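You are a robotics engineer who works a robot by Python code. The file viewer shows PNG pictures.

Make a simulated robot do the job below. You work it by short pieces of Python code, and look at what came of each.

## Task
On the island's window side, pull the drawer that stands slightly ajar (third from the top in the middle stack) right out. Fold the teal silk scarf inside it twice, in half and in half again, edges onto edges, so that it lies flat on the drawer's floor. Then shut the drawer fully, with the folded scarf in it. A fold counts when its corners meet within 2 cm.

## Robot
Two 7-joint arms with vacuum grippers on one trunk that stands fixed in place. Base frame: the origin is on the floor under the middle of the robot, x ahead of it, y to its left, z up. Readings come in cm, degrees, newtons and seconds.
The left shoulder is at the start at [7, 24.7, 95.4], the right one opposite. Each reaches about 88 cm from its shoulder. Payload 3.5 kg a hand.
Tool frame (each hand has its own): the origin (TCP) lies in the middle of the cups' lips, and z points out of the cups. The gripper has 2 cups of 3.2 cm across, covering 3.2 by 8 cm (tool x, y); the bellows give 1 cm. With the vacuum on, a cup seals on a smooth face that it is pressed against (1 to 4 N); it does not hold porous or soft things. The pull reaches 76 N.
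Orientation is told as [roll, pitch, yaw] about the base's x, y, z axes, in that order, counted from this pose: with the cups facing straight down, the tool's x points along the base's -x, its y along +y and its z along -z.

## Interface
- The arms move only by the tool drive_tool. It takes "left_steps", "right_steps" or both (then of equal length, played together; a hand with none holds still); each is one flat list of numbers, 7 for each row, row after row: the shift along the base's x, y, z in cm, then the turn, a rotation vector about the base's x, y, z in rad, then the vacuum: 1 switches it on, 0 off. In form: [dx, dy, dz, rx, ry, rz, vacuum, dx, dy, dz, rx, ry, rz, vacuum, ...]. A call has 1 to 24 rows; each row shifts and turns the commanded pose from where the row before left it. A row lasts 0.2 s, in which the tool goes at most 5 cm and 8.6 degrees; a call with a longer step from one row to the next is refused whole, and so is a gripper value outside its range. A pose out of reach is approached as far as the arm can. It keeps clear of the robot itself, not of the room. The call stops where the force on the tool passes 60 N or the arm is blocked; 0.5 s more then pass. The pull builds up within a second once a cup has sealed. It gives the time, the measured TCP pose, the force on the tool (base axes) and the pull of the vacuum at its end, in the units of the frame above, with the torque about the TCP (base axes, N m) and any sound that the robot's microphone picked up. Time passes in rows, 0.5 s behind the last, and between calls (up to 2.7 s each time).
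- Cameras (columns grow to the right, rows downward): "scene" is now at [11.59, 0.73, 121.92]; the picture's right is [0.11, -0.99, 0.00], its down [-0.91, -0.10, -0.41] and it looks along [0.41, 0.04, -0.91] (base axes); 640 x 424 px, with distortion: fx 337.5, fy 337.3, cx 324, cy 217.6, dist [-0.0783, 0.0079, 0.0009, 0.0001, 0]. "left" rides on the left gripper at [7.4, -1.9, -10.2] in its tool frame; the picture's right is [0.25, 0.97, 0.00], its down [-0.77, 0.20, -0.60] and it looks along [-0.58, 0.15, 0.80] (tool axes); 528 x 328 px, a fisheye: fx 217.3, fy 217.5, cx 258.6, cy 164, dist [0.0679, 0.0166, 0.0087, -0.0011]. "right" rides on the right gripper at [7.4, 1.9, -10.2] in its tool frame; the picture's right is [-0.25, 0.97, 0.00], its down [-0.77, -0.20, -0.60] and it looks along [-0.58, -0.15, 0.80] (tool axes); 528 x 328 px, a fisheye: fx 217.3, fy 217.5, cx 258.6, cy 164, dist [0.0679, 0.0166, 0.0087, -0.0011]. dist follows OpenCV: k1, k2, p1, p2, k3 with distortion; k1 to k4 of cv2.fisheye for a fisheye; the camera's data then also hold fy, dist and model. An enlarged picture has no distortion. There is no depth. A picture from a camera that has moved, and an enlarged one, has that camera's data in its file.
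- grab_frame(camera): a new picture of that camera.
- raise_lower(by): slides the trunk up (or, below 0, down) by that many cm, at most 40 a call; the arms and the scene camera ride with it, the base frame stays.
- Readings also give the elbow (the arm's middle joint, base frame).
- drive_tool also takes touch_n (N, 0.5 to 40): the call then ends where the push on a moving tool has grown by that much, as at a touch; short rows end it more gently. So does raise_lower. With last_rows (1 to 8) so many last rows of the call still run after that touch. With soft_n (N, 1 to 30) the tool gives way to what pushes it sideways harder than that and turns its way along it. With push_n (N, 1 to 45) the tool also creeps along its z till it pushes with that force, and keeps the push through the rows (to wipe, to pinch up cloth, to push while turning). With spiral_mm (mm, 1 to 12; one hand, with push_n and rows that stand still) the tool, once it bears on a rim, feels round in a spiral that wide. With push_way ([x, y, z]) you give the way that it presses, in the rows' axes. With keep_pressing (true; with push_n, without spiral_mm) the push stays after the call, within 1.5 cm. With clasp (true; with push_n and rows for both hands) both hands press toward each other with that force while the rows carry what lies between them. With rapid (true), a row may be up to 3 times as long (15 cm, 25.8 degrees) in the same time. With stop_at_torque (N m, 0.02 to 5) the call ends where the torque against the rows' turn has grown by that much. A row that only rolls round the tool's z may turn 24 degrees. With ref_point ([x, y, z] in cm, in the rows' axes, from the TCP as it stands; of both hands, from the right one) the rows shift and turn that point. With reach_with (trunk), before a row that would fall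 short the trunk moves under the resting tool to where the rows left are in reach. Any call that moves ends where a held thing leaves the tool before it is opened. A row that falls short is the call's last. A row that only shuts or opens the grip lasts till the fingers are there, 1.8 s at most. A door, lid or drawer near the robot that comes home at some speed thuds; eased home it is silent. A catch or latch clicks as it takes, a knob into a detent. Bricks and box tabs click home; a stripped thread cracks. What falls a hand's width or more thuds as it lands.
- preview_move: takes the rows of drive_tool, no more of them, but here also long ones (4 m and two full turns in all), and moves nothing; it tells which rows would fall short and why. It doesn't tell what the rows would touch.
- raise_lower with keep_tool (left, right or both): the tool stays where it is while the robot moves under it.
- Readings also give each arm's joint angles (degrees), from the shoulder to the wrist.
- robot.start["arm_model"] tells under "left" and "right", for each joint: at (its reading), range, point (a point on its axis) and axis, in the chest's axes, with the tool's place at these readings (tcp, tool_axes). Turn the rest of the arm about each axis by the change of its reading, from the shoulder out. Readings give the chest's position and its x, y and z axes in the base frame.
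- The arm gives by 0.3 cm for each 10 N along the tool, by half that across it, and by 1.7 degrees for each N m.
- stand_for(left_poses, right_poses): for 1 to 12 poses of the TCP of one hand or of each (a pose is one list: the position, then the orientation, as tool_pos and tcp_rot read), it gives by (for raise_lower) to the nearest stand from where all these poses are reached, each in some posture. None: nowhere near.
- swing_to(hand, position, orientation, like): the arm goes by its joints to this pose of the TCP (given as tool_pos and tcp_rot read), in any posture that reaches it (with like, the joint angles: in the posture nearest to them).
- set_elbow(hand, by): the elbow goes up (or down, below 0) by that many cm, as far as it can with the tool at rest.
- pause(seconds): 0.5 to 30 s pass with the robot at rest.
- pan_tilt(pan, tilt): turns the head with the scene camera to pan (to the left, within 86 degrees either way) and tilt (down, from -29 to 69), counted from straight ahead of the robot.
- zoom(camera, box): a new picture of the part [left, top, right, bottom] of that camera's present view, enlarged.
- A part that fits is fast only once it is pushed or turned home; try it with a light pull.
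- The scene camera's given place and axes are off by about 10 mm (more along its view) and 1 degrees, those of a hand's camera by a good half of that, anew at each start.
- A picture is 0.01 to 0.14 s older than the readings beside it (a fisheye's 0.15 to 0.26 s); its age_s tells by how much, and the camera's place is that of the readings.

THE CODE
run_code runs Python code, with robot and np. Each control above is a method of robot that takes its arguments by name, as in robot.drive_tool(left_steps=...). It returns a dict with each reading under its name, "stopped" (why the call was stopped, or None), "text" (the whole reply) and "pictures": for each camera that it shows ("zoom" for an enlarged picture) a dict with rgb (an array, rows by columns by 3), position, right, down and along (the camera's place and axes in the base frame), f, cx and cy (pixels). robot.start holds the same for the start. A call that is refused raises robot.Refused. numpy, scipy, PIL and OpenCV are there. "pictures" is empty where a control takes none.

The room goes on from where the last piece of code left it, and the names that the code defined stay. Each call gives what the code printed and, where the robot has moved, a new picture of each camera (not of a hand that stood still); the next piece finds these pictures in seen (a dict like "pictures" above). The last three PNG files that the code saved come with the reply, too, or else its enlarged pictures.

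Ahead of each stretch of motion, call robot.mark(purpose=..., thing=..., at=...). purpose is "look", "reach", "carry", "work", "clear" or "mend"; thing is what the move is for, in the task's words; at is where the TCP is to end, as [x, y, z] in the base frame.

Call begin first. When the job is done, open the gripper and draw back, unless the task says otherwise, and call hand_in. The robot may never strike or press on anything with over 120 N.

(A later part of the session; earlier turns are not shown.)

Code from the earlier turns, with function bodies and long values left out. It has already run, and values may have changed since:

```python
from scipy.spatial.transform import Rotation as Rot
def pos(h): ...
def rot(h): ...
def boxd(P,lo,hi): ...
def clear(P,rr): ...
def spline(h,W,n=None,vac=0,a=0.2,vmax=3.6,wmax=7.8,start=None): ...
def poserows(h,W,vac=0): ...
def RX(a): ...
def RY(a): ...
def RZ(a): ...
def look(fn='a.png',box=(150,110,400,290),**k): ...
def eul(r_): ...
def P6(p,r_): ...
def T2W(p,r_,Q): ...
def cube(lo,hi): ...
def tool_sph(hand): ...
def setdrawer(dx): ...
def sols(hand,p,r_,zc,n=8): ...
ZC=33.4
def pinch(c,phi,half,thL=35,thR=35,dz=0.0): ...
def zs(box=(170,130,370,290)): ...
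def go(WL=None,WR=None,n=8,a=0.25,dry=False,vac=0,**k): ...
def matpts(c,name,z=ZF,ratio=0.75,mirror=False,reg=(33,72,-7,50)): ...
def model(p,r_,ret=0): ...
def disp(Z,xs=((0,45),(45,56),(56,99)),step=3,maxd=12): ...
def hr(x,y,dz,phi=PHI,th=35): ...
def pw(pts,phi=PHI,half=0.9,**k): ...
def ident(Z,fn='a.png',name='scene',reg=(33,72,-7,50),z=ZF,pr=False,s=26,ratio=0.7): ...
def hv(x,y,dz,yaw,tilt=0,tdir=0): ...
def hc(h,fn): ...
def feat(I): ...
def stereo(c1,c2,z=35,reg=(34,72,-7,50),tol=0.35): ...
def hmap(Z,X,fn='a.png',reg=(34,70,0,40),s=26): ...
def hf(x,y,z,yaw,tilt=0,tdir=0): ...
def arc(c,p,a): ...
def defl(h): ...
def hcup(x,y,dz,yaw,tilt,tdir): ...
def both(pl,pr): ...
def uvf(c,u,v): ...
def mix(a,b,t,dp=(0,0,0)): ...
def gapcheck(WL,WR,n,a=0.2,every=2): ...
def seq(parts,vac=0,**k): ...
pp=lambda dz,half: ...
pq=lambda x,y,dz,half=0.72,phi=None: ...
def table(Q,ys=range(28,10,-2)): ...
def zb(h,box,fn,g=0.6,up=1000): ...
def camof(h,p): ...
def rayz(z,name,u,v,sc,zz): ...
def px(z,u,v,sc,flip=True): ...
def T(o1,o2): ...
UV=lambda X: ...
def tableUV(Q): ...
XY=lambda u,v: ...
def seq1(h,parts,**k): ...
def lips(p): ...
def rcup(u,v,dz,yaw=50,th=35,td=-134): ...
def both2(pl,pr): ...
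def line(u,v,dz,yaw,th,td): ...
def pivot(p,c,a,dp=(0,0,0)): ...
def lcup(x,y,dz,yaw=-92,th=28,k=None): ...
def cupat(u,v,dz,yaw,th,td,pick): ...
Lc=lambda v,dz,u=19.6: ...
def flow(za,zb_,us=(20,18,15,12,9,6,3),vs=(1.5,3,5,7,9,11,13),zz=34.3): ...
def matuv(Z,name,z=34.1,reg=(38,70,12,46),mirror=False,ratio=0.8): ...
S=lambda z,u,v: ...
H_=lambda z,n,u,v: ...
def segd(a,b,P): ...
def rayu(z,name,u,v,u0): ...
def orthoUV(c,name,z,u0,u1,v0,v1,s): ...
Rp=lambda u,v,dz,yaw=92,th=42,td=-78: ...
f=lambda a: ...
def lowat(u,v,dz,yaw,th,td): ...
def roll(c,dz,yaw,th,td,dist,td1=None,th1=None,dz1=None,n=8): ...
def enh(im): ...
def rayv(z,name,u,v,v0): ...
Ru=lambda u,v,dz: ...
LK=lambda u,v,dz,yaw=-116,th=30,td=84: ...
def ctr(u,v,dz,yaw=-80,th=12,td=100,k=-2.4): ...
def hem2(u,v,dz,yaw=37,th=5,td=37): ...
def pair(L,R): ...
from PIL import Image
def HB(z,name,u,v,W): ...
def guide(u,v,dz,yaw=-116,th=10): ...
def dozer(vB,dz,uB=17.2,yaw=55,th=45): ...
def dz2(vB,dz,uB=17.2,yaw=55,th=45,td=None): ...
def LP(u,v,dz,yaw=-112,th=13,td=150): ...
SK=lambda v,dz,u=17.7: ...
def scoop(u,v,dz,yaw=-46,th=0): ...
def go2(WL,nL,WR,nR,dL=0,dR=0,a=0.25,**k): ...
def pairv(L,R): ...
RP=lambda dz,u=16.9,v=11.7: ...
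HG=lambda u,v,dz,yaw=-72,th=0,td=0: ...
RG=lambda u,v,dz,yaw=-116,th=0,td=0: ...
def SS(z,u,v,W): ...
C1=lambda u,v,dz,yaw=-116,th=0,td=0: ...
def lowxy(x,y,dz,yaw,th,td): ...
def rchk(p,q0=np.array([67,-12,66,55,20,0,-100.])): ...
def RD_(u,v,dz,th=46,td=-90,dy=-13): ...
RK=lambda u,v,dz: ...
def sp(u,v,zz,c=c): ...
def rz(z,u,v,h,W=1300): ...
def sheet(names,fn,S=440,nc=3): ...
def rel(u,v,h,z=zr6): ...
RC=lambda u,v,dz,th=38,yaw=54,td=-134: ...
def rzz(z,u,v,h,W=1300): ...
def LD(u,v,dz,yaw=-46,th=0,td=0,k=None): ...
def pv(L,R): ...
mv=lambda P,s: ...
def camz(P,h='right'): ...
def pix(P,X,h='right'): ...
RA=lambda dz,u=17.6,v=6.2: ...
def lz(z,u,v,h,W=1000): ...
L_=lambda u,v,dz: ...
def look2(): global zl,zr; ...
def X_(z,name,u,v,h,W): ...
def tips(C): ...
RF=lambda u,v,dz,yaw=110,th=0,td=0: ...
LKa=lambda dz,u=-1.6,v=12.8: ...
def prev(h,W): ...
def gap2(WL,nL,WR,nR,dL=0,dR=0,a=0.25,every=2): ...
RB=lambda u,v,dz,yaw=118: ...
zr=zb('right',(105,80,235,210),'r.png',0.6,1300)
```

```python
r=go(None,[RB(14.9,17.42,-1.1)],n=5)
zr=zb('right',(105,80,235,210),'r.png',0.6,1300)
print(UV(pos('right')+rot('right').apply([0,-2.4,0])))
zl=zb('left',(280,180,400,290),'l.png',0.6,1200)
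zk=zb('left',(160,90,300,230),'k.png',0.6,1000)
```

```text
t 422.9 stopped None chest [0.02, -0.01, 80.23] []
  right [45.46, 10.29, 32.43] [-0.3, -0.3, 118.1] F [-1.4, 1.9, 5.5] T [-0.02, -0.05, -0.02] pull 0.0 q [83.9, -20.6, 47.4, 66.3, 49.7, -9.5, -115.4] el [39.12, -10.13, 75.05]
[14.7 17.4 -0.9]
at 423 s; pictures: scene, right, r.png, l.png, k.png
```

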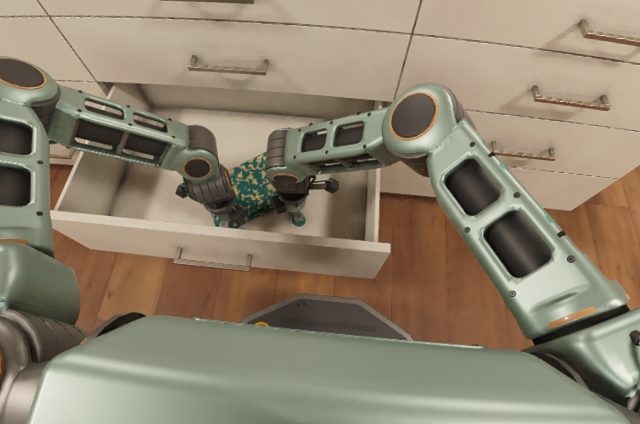

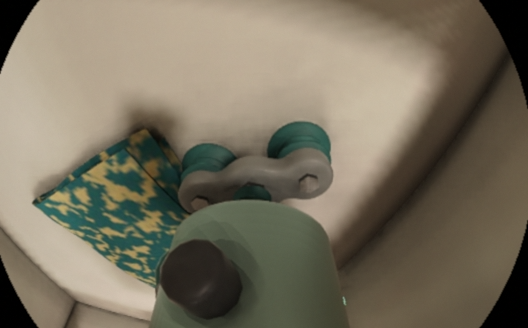

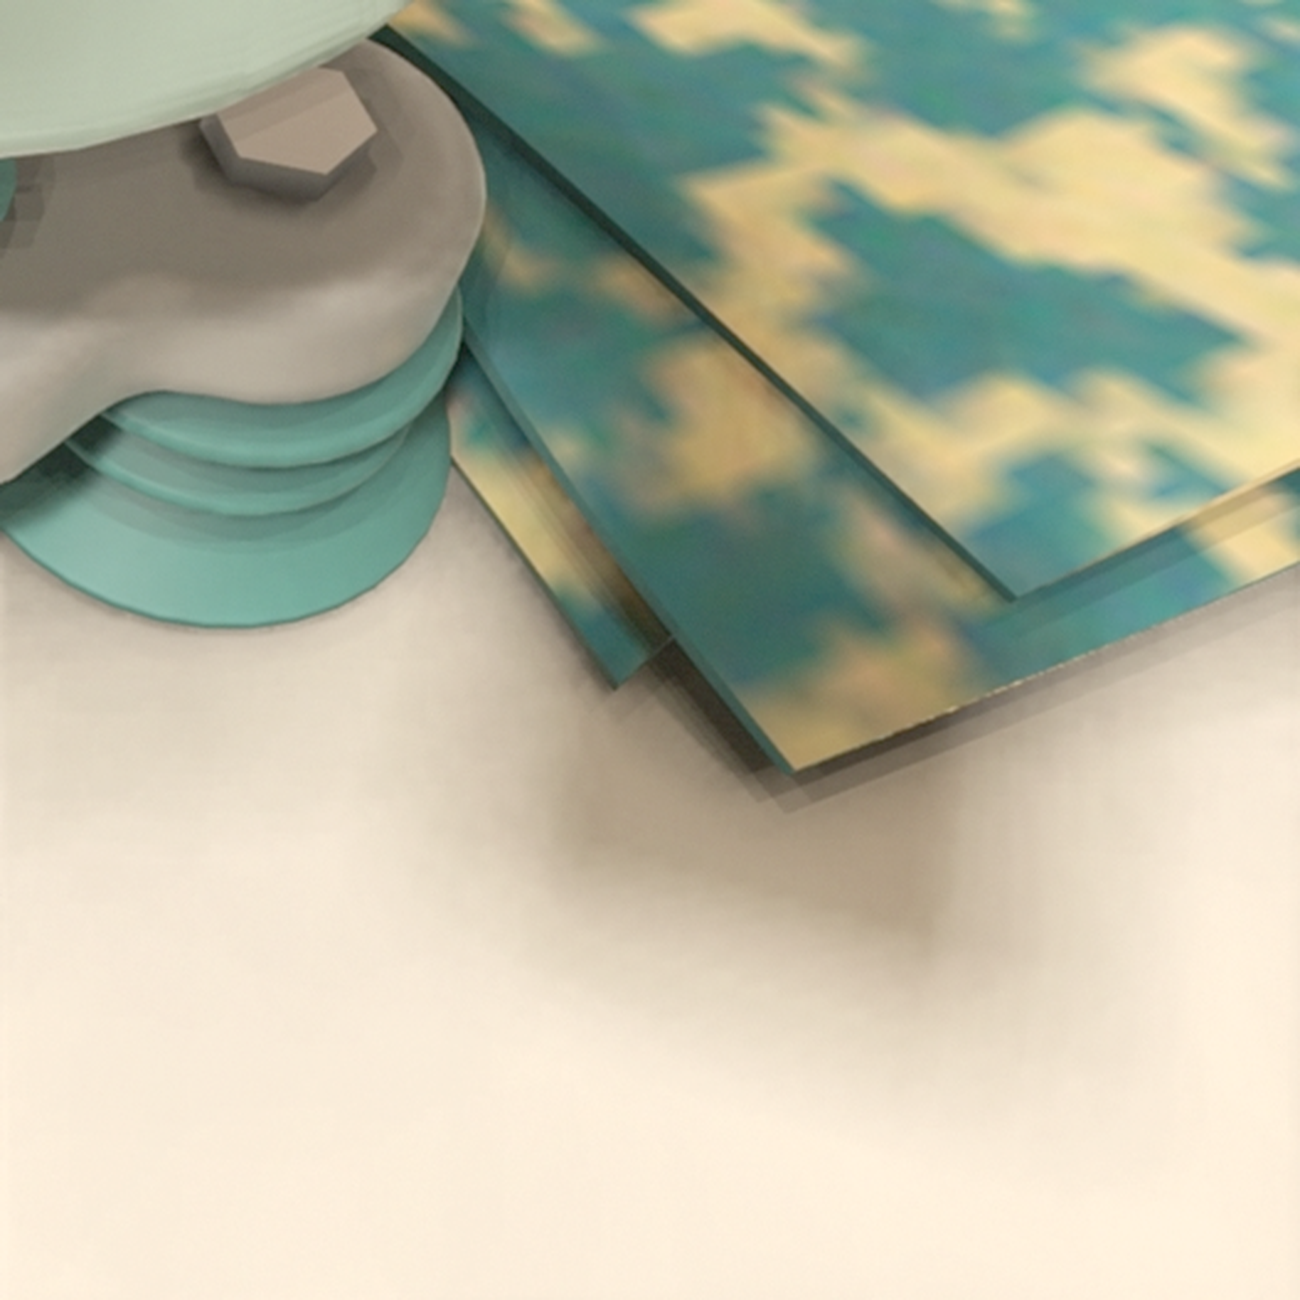

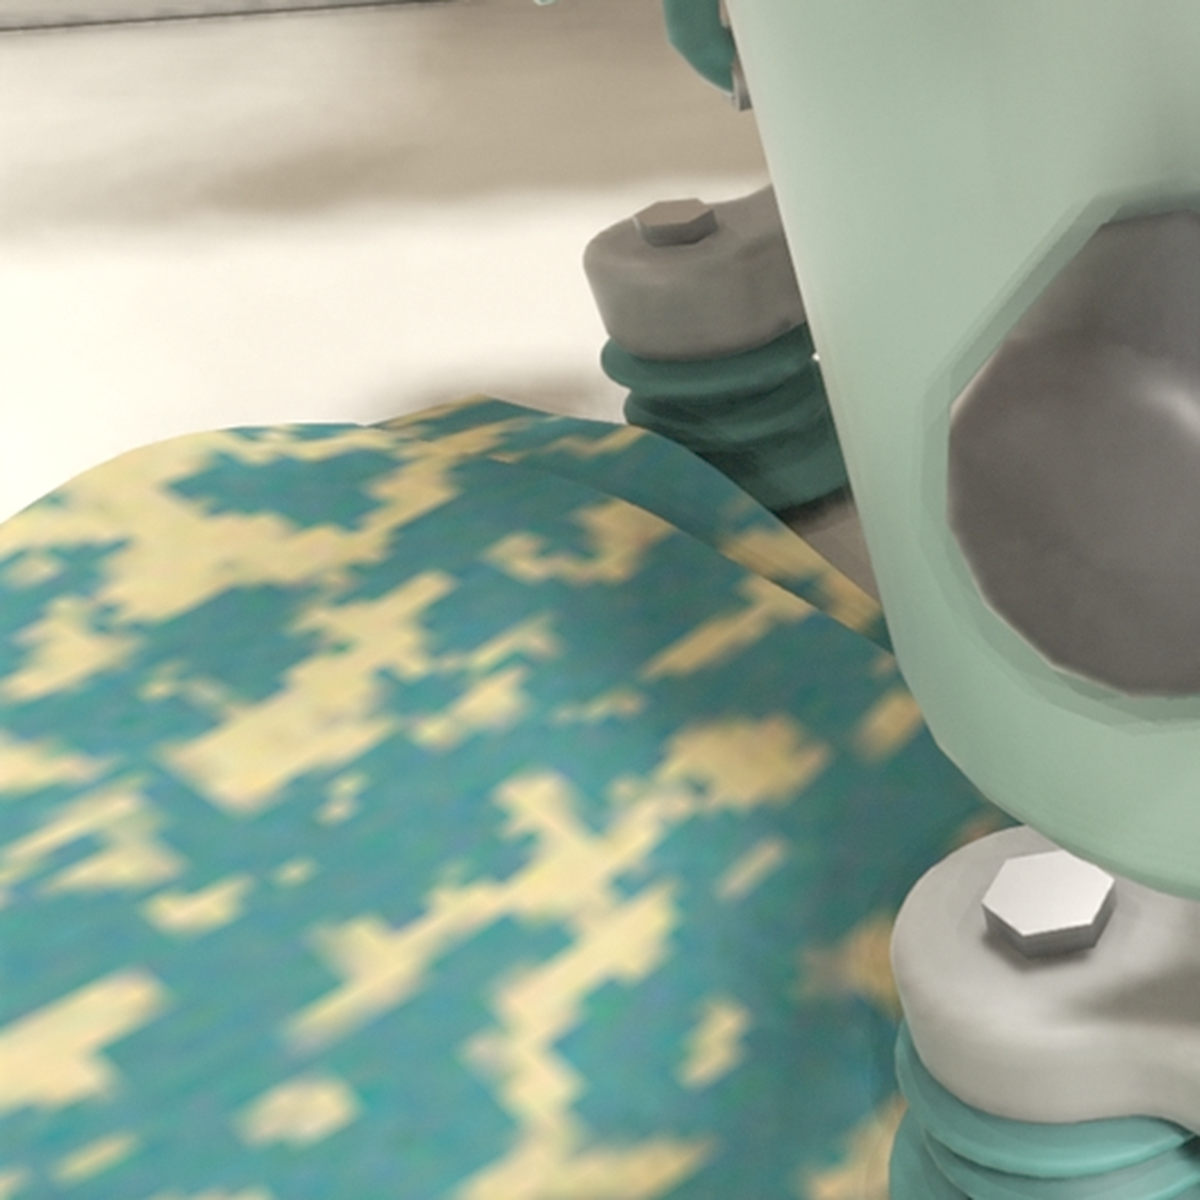

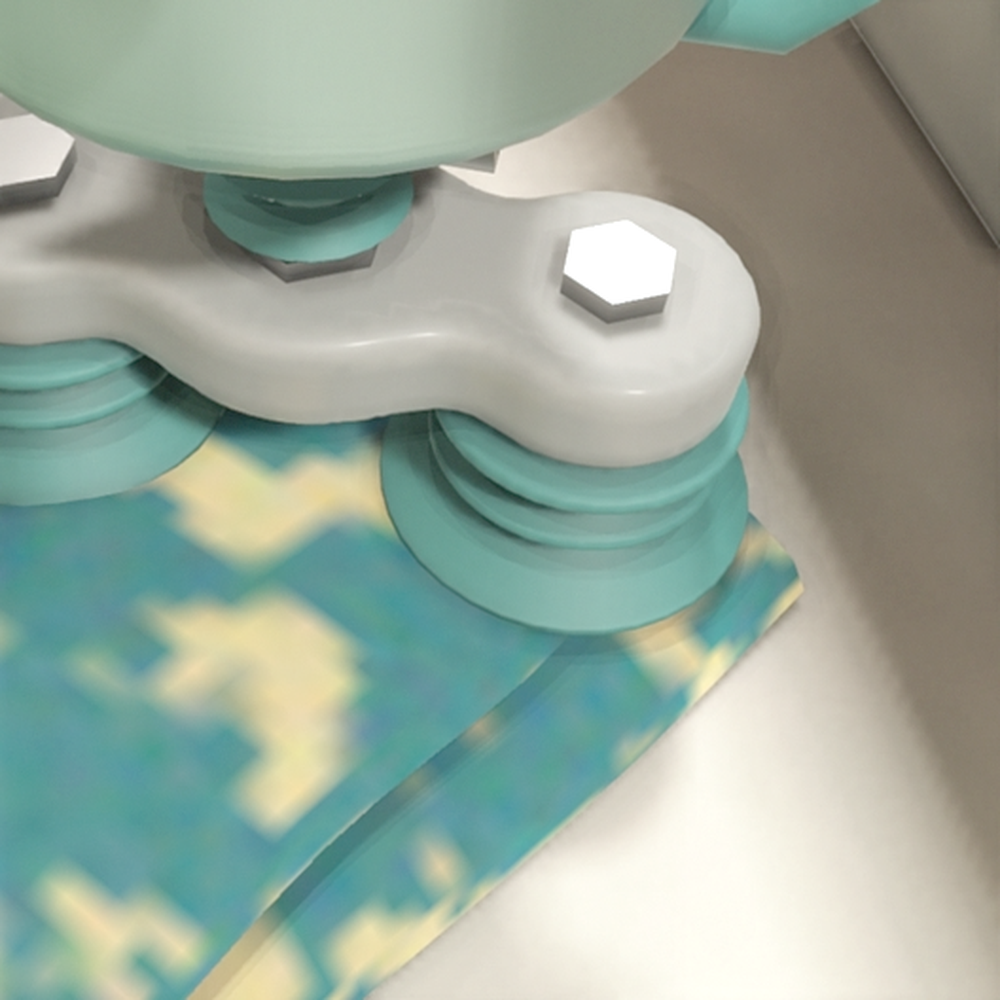

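```python
for h in (0.3,0.6,0.9): tips({'TR':X_(zr,'right',1017,600,h+0.25,1300),'BR':X_(zr,'right',795,772,h,1300),'BL':X_(zr,'right',617,688,0.2,1300)})
def tri(obs):
    A=np.zeros((3,3));b=np.zeros(3);L=[]
    for z,nm,u,v,W in obs:
        p=X_(z,nm,u,v,0,W); q=X_(z,nm,u,v,3,W); d=(q-p)/np.linalg.norm(q-p); M=np.eye(3)-np.outer(d,d); A+=M; b+=M@p; L.append((M,p))
    X=np.linalg.solve(A,b); return X,[round(float(np.linalg.norm(M@(X-p))),2) for M,p in L]
X,e=tri([(zr,'right',795,772,1300),(zl,'left',485,395,1200)]); print(UV(X),e)
```

```text
TR [18.35 14.64  0.55]  BR [18.44 16.38  0.3 ]  BL [17.54 16.76  0.2 ]  
{'TR-BR': 1.77, 'TR-BL': 2.3, 'BR-BL': 0.97}
TR [18.39 14.94  0.85]  BR [18.48 16.62  0.6 ]  BL [17.54 16.76  0.2 ]  
{'TR-BR': 1.7, 'TR-BL': 2.11, 'BR-BL': 1.02}
TR [18.44 15.25  1.15]  BR [18.52 16.86  0.9 ]  BL [17.54 16.76  0.2 ]  
{'TR-BR': 1.63, 'TR-BL': 2.0, 'BR-BL': 1.2}
[18.4 16.4  0.3] [0.06, 0.06]
at 423 s; pictures: none, as the robot has not moved
```

```python
robot.mark(purpose='clear',thing='teal silk scarf',at=list(RB(14.6,18.6,1.8)[0]))
r=go(None,[RB(14.7,17.4,0.0),RB(14.6,17.7,0.3),RB(14.5,18.5,0.7),RB(14.5,18.7,1.8)],n=8)
zr=zb('right',(115,80,245,210),'r.png',0.6,1300)
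```

```text
t 424.9 stopped None chest [-0.04, -0.07, 80.36] []
  right [44.28, 9.38, 35.19] [-0.4, -0.4, 118.0] F [-0.1, -1.2, 0.0] T [0.04, -0.01, -0.03] pull 0.1 q [87.6, -17.5, 51.2, 74.8, 52.0, -6.9, -112.4] el [40.13, -11.58, 77.35]
at 425 s; pictures: scene, right, r.png
```

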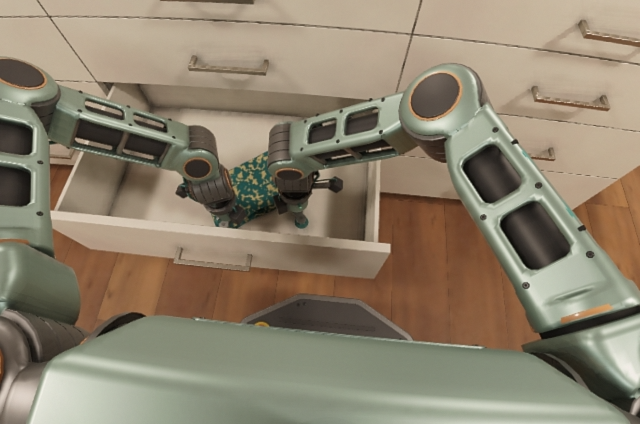

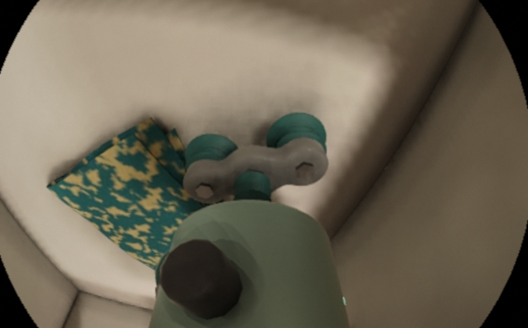

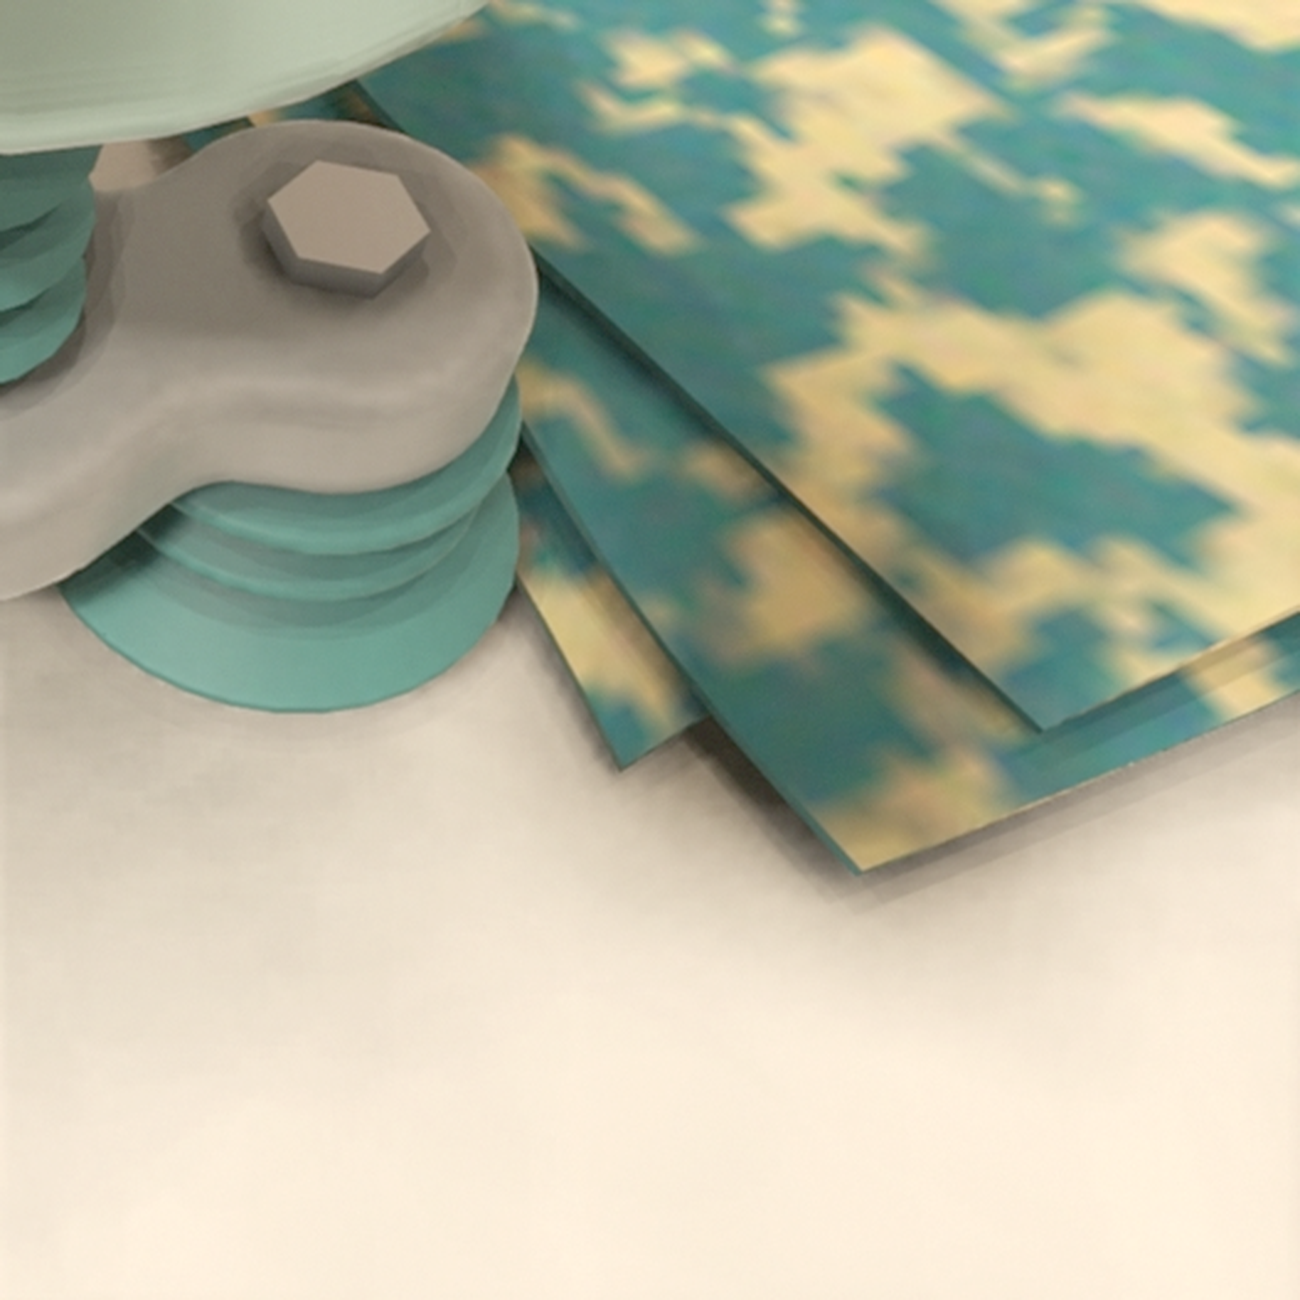

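```python
for h in (0.3,0.6): tips({'TR':X_(zr,'right',1043,730,h+0.3,1300),'BR':X_(zr,'right',860,873,h,1300),'BL':X_(zr,'right',622,769,0.15,1300)})
zl=zb('left',(290,200,390,280),'l.png',0.6,1200)
zr2=zb('right',(40,90,190,240),'r2.png',0.6,1300)
```

```text
TR [18.07 14.73  0.6 ]  BR [18.15 16.45  0.3 ]  BL [16.72 17.19  0.15]  
{'TR-BR': 1.75, 'TR-BL': 2.84, 'BR-BL': 1.62}
TR [18.11 15.    0.9 ]  BR [18.19 16.67  0.6 ]  BL [16.72 17.19  0.15]  
{'TR-BR': 1.7, 'TR-BL': 2.7, 'BR-BL': 1.62}
at 425 s; pictures: l.png, r2.png
```

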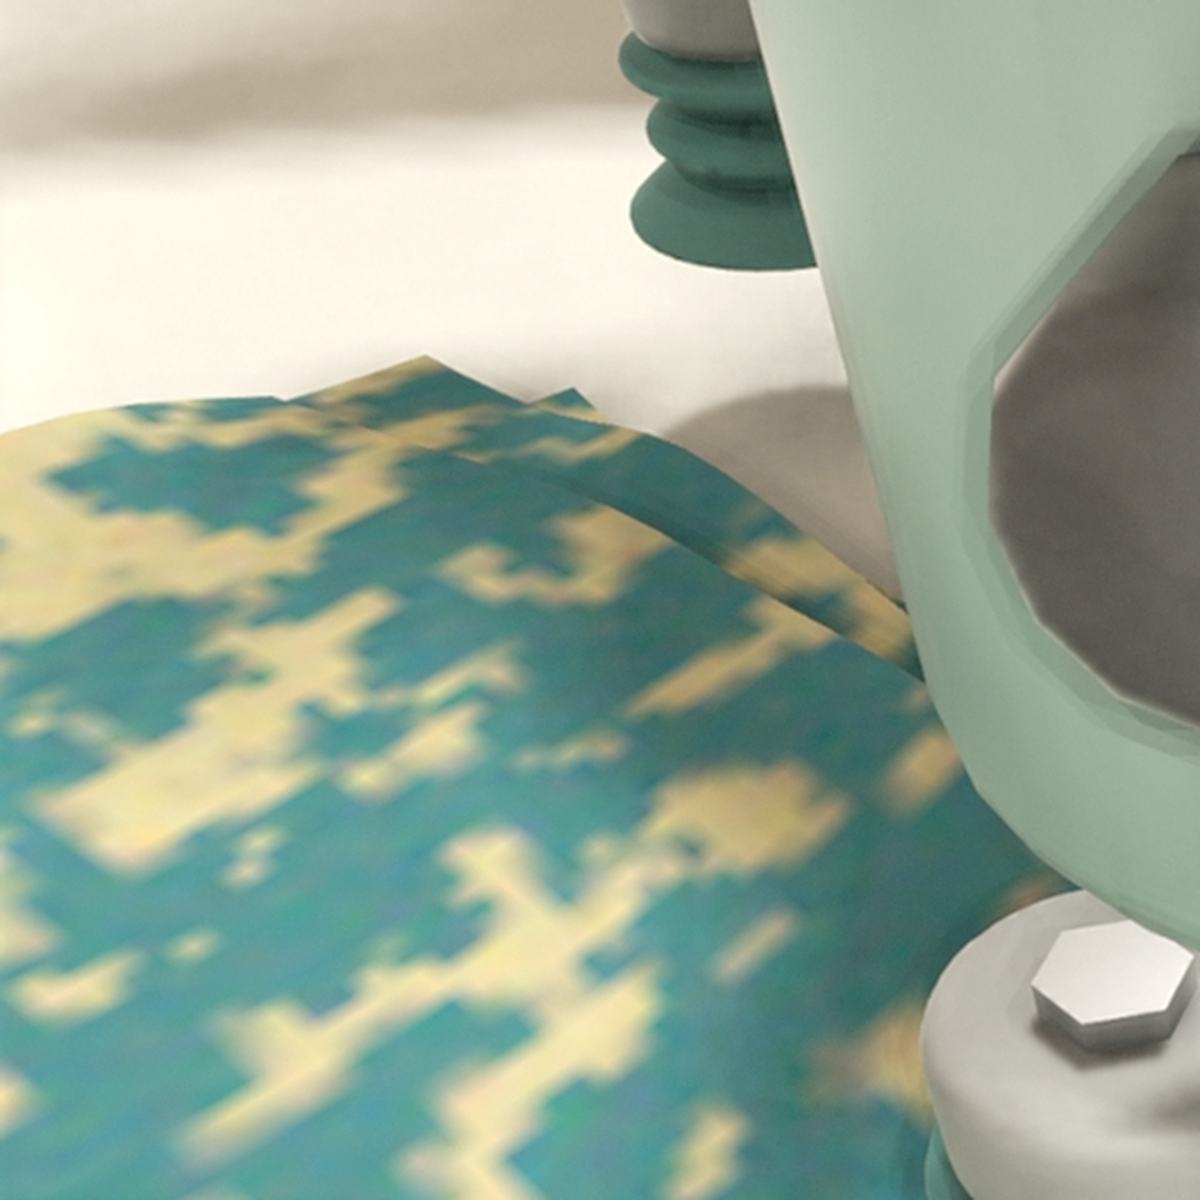

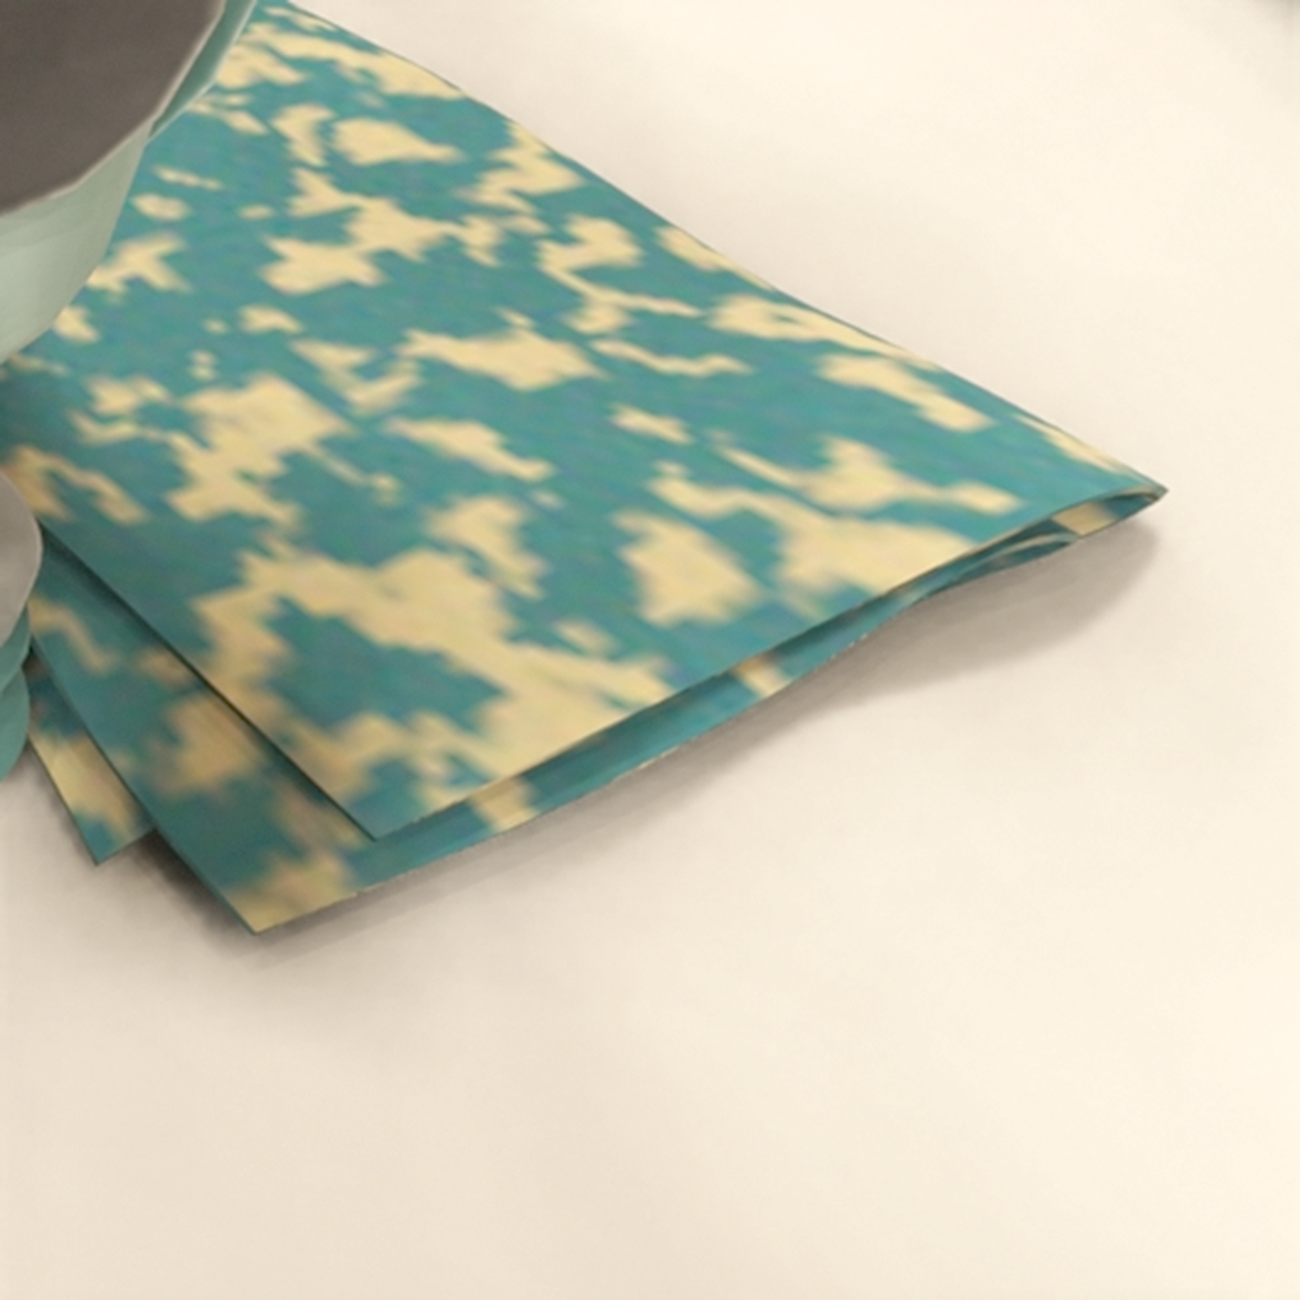

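```python
print('G',rzz(zr2,1167,490,0.25),"G'",rzz(zr2,1080,535,0.35),'crest',[rzz(zr2,x,y,0.4) for x,y in ((1000,398),(780,292),(560,157))])
print('BR side',[rzz(zr2,x,y,0.4) for x,y in ((258,933),(500,832),(770,700),(920,600))])
print('BL hem',[rzz(zr,x,y,0.15) for x,y in ((622,769),(570,675),(520,580))],'BL side',rzz(zr,700,720,0.15))
for h in (0.4,0.8): print('BR hem',h,[rzz(zr,x,y,h) for x,y in ((860,873),(710,712),(620,585),(525,430))])
def RQ(u,v,dz,th,yaw=134,side=0):
    """cups in line along v; the hem-side rim point of the hem-side cup is the pivot at (u,v)"""
    d=RZ(yaw).apply([0,1,0]); td=np.degrees(np.arctan2(d[1],d[0]))
    r_=Rot.from_rotvec(RZ(td).apply([0,1,0])*np.radians(th))*RZ(yaw)
    if side: r_=Rot.from_rotvec(r_.apply([0,1,0])*np.radians(side))*r_
    c=r_.apply([0,4.0,0]); return (np.r_[XY(u,v),ZC+dz]-c,r_)
for th in (35,20,10,0):
    R=RQ(17.1,15.65,-0.4,th); print(th,R[0].round(1),[np.round(UV(l),1) for l in lips(R)],'camz %.1f'%camz(R)); pair(Lc(0.3,-0.3),R)
L=Lc(0.3,-0.3); print(L[0],[np.round(UV(l),1) for l in lips(L)])
R=RQ(16.2,16.75,-0.4,35); pair(L,R)
print([ (j['range']) for j in robot.start['arm_model']['right']['joints']] if 'joints' in robot.start['arm_model']['right'] else robot.start['arm_model']['right'].keys())
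```

```text
G [19.8, 0.79] G' [19.62, 2.93] crest [[17.73, 0.96], [14.74, 1.15], [10.6, 0.54]]
BR side [[18.18, 16.49], [18.66, 13.33], [19.11, 9.09], [19.17, 5.97]]
BL hem [[16.72, 17.19], [15.95, 16.97], [15.13, 16.72]] BL side [16.71, 16.42]
BR hem 0.4 [[18.16, 16.53], [16.76, 16.49], [15.63, 16.27], [14.14, 15.87]]
BR hem 0.8 [[18.21, 16.81], [16.85, 16.78], [15.76, 16.57], [14.33, 16.18]]
35 [52.9 13.1 35.3] [array([17.1, 15.7, -0.3]), array([17.1, 11.7,  2.5])] camz 9.9
gap 6.6 (11, 1) L (4.3, 'h2', 14) [  80.   30.   56.   75.   16.    6. -144.] 0.0 R (6.1, 'front', 16) [  88.  -12.   41.   80.   19.   22. -132.] 0.0
20 [53.2 13.5 34.4] [array([17.1, 15.7, -0.3]), array([17.1, 11.1,  1.3])] camz 10.7
gap 6.2 (11, 12) L (4.3, 'h2', 14) [  80.   30.   56.   75.   16.    6. -144.] 0.0 R (8.5, 'wallR', 9) [  86.  -18.   44.   66.   33.    2. -131.] 0.0
10 [53.4 13.6 33.7] [array([17.1, 15.7, -0.3]), array([17.1, 10.9,  0.5])] camz 10.9
gap 4.9 (11, 12) L (4.3, 'h2', 14) [  80.   30.   56.   75.   16.    6. -144.] 0.0 R (9.8, 'wallR', 9) [  82.  -23.   45.   51.   44.  -12. -138.] 0.0
0 [53.4 13.6 33. ] [array([18.7, 14. , -0.3]), array([18.7,  9.2, -0.3])] camz 10.7
gap 3.2 (30, 8) L (4.3, 'h2', 14) [  80.   30.   56.   75.   16.    6. -144.] 0.0 R (8.1, 'h2', 11) [  68.  -23.   81.   29.   68.    9. -172.] 1.9
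[66.44 18.76 35.27] [array([22.7, -2.4,  2.3]), array([19.6,  0.3, -0.2])]
gap 7.8 (11, 1) L (4.3, 'h2', 14) [  80.   30.   56.   75.   16.    6. -144.] 0.0 R (4.7, 'front', 17) [  88.  -12.   41.   82.   20.   24. -131.] 0.0
dict_keys(['at', 'range', 'point', 'axis', 'slides', 'tcp', 'tool_axes'])
at 425 s; pictures: none, as the robot has not moved
```

```python
print(np.round(robot.start['arm_model']['right']['range']).tolist(),np.round(robot.start['arm_model']['left']['range']).tolist())
LG=lambda dz,u=18.2,v=0.3: Lc(v,dz,u)
WL=[LKa(1.2),C1(1.5,10.5,3.6,-112,6,145),C1(10.0,4.0,3.8,-104,24,145),LG(2.0)]
WR=[RB(14.8,18.4,3.2,122),RQ(16.0,18.0,3.0,24,131),RQ(16.2,16.9,1.7,35)]
gap2(WL,16,WR,10,0,6)
```

```text
[[-66.0, 170.0], [-23.0, 147.0], [-147.0, 147.0], [2.0, 144.0], [-84.0, 84.0], [-115.0, 115.0], [-172.0, 172.0]] [[-66.0, 170.0], [-23.0, 147.0], [-147.0, 147.0], [2.0, 144.0], [-84.0, 84.0], [-115.0, 115.0], [-172.0, 172.0]]
2 [41.8 25.3 34. ] [44.4  9.5 35.2] gap 5.3 (3.0, 'front', 17) (5.8, 'front', 17) lip 0.7 1.9 err 0.0 0.0
4 [43.6 25.1 36.6] [44.4  9.5 35.2] gap 5.0 (4.8, 'front', 17) (5.8, 'front', 17) lip 3.1 1.9 err 0.0 0.0
6 [48.  24.5 37.9] [44.4  9.5 35.2] gap 5.7 (7.5, 'front', 17) (5.8, 'front', 17) lip 4.0 1.9 err 0.0 0.0
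8 [52.6 24.1 38.6] [45.   9.4 36.6] gap 7.4 (9.7, 'front', 17) (6.2, 'wallR', 9) lip 4.1 3.3 err 0.0 0.0
10 [57.1 23.4 38.8] [47.6 10.4 37.6] gap 7.9 (8.7, 'h2', 17) (6.7, 'wallR', 9) lip 3.8 3.8 err 0.0 0.0
12 [61.4 21.9 38.4] [50.4 12.1 38. ] gap 7.4 (6.2, 'h2', 16) (7.0, 'wallR', 9) lip 3.2 3.3 err 0.0 0.0
14 [64.5 20.3 37.8] [51.3 12.8 37.8] gap 7.2 (4.6, 'h2', 16) (5.5, 'front', 17) lip 2.4 2.4 err 0.0 0.0
16 [65.5 19.8 37.6] [51.4 12.9 37.4] gap 7.7 (4.1, 'h2', 15) (4.7, 'front', 17) lip 2.1 1.8 err 0.0 0.0
every row is in reach
at 425 s; pictures: scene
```

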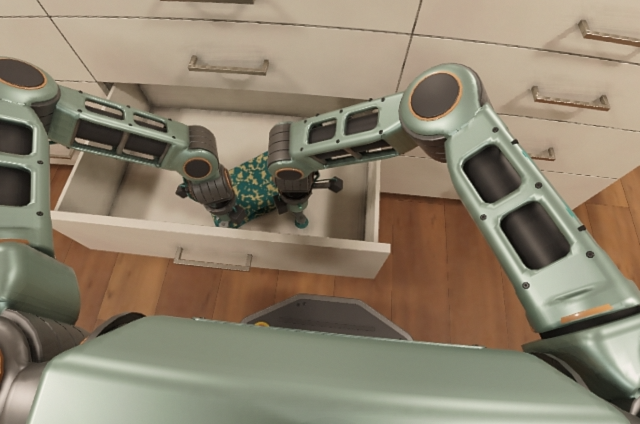

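```python
robot.mark(purpose='reach',thing='teal silk scarf',at=list(WR[-1][0]))
r=go2(WL,16,WR,10,0,6)
zr=zb('right',(230,60,400,200),'r.png',0.6,1300)
zl=zb('left',(200,40,400,200),'l.png',0.6,1200)
```

```text
t 428.5 stopped None chest [-0.05, -0.05, 80.15] []
  left [65.37, 19.72, 37.38] [32.1, -14.2, -104.1] F [-0.3, 0.2, -0.3] T [-0.01, 0.0, 0.0] pull 0.0 q [83.6, 33.9, 56.6, 80.7, 18.6, 7.2, -143.7] el [37.77, 42.35, 74.88]
  right [51.13, 12.81, 37.29] [-35.1, -0.4, 134.0] F [0.2, 0.0, -0.7] T [-0.02, 0.0, 0.0] pull 0.1 q [90.1, -10.2, 44.7, 86.0, 22.4, 24.5, -130.9] el [41.73, -16.07, 77.9]
at 429 s; pictures: scene, right, left, r.png, l.png
```

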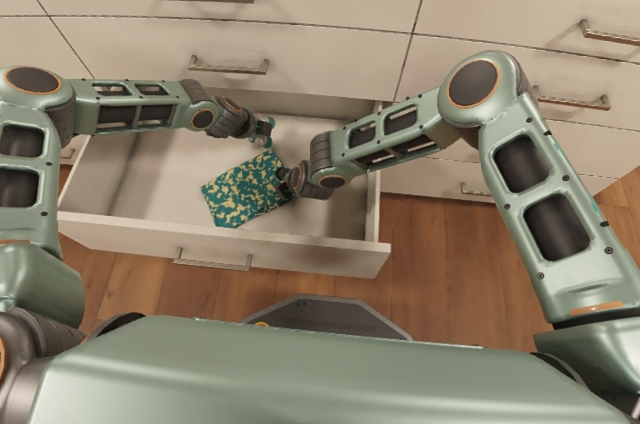

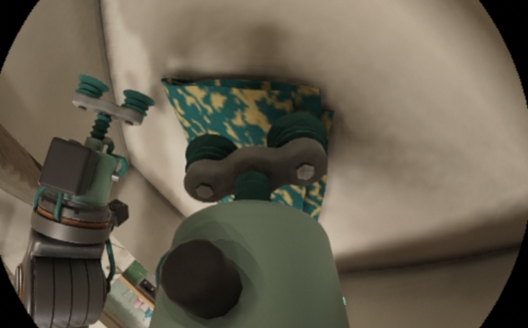

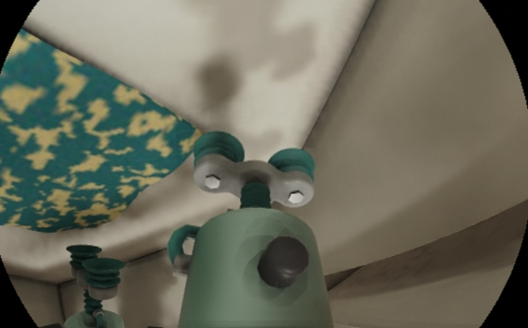

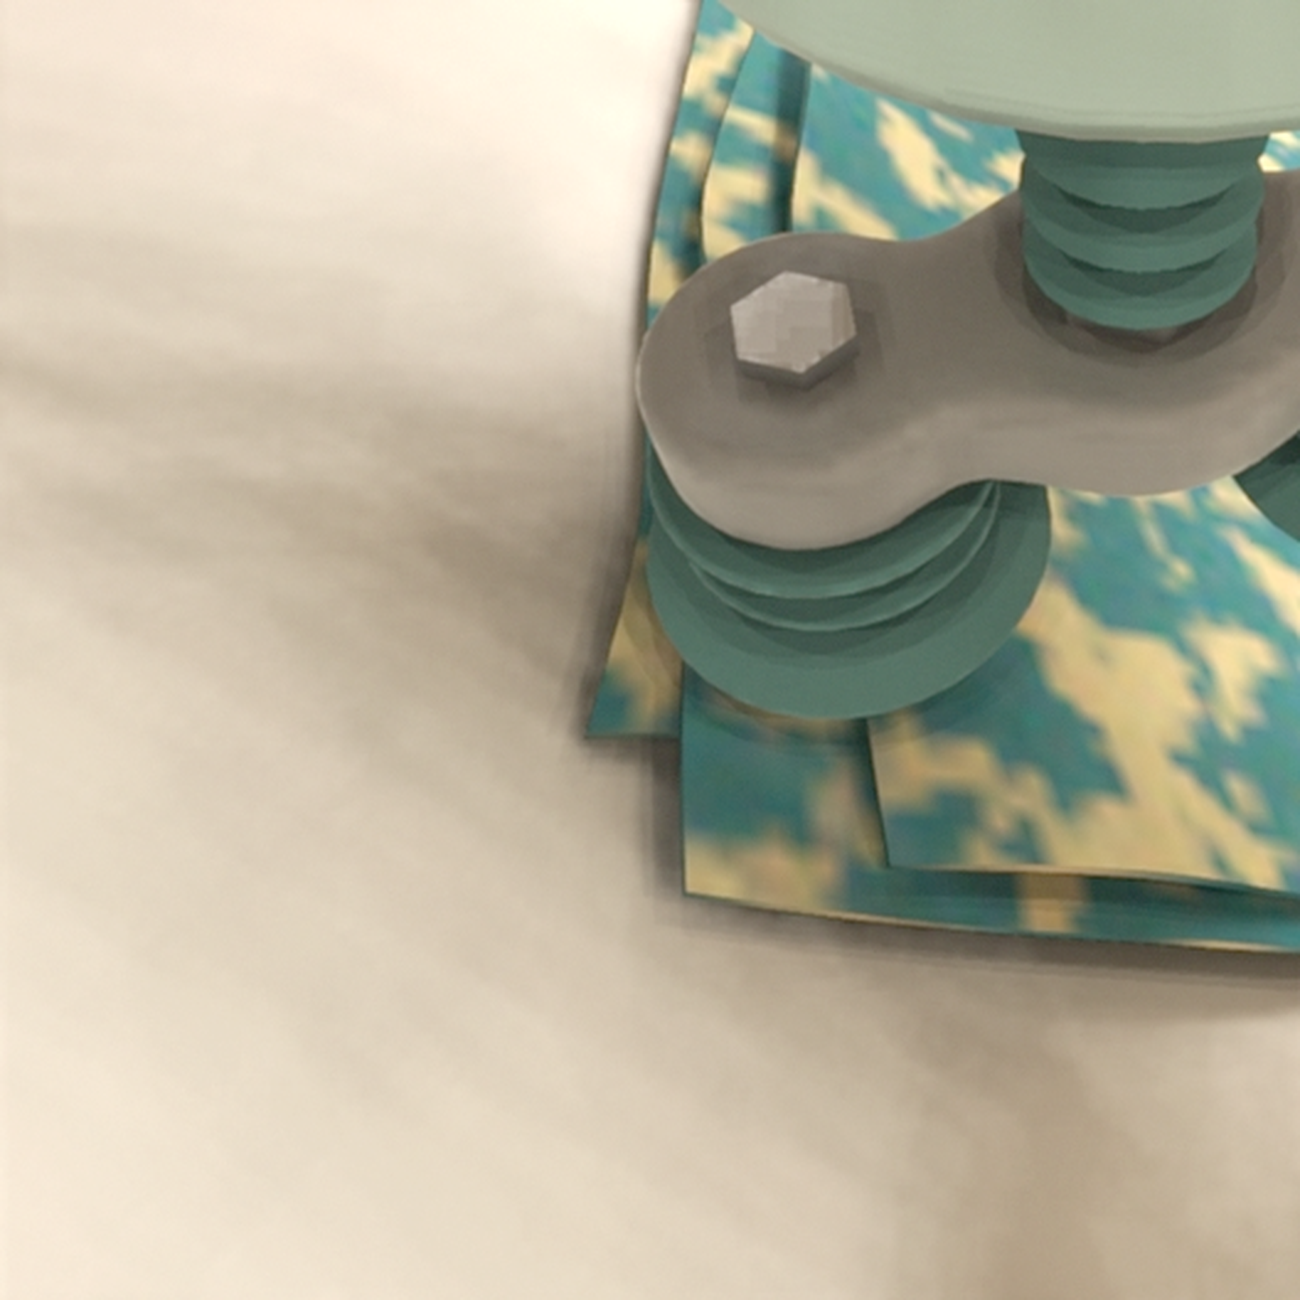

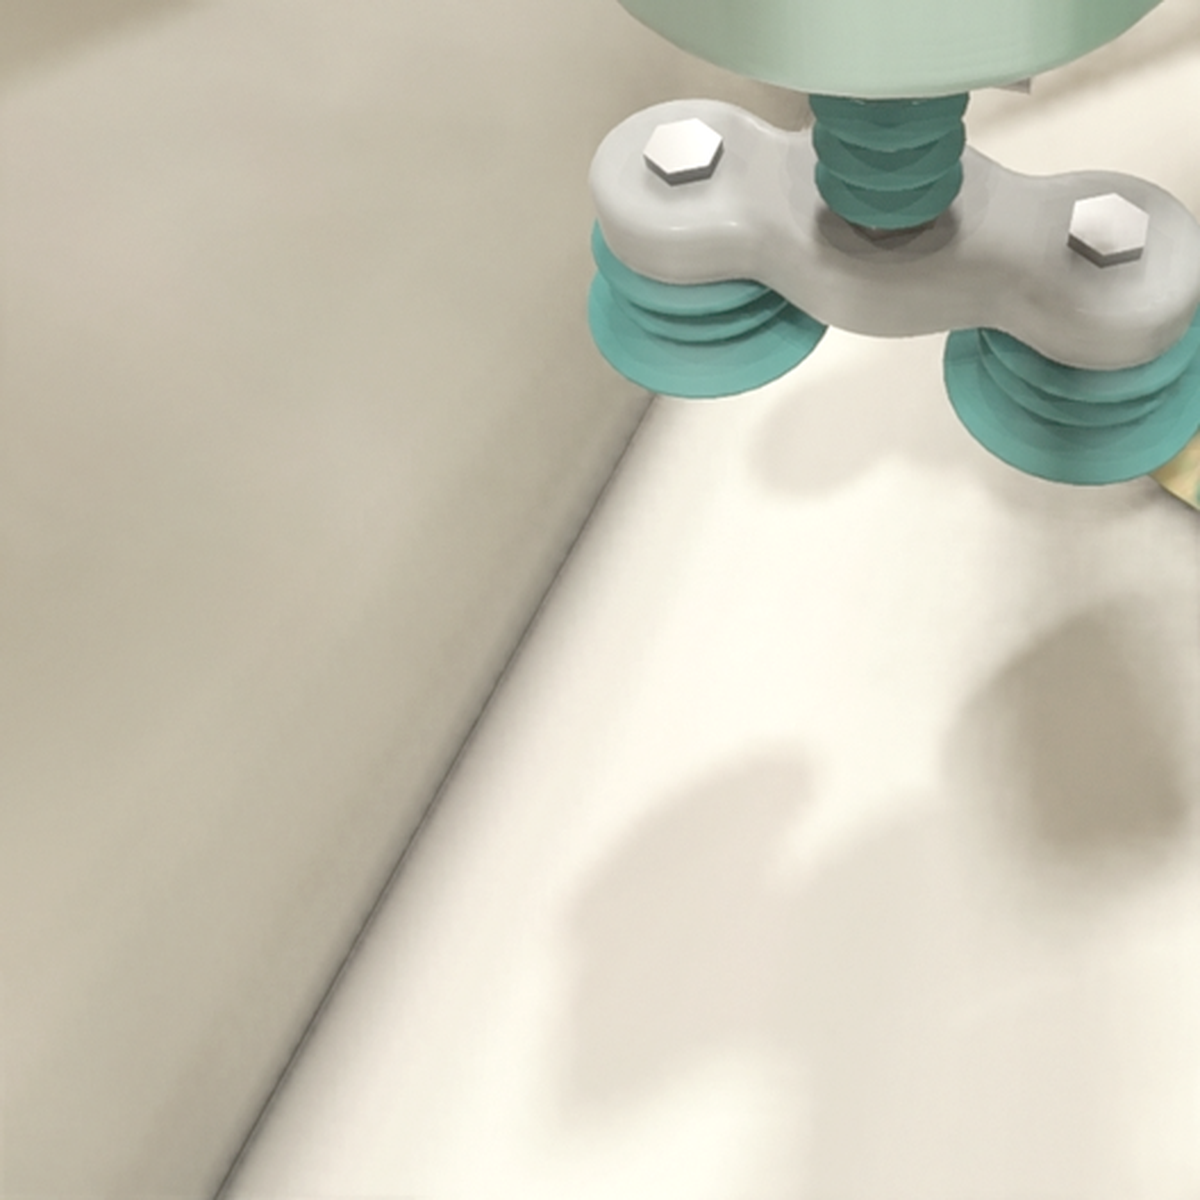

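```python
zrA=zr
tips({'TR':X_(zr,'right',889,866,0.7,1300),'BR':X_(zr,'right',686,893,0.4,1300),'BL':X_(zr,'right',587,736,0.15,1300)})
print('BL hem',[rzz(zr,x,y,0.15) for x,y in ((587,736),(612,640),(637,545),(650,260))])
zg=zb('right',(145,40,255,130),'g.png',0.6,1300)
z51=zs((190,120,330,235)); Image.fromarray(z51['rgb']).resize((1200,int(1200*z51['rgb'].shape[0]/z51['rgb'].shape[1]))).save('s.png')
zl=zb('left',(110,80,250,200),'l.png',0.6,1200)
print([np.round(UV(l),2) for l in lips((pos('right'),rot('right')))],[np.round(UV(l),2) for l in lips((pos('left'),rot('left')))])
```

```text
TR [18.04 14.87  0.7 ]  BR [18.1  16.54  0.4 ]  BL [16.64 17.19  0.15]  
{'TR-BR': 1.7, 'TR-BL': 2.77, 'BR-BL': 1.61}
BL hem [[16.64, 17.19], [15.71, 16.94], [14.67, 16.66], [10.83, 16.31]]
[array([16.1, 17.1,  1.7]), array([16.1, 13.2,  4.4])] [array([21.3, -2.3,  4.4]), array([18.2,  0.4,  1.9])]
at 429 s; pictures: g.png, s.png, l.png
```

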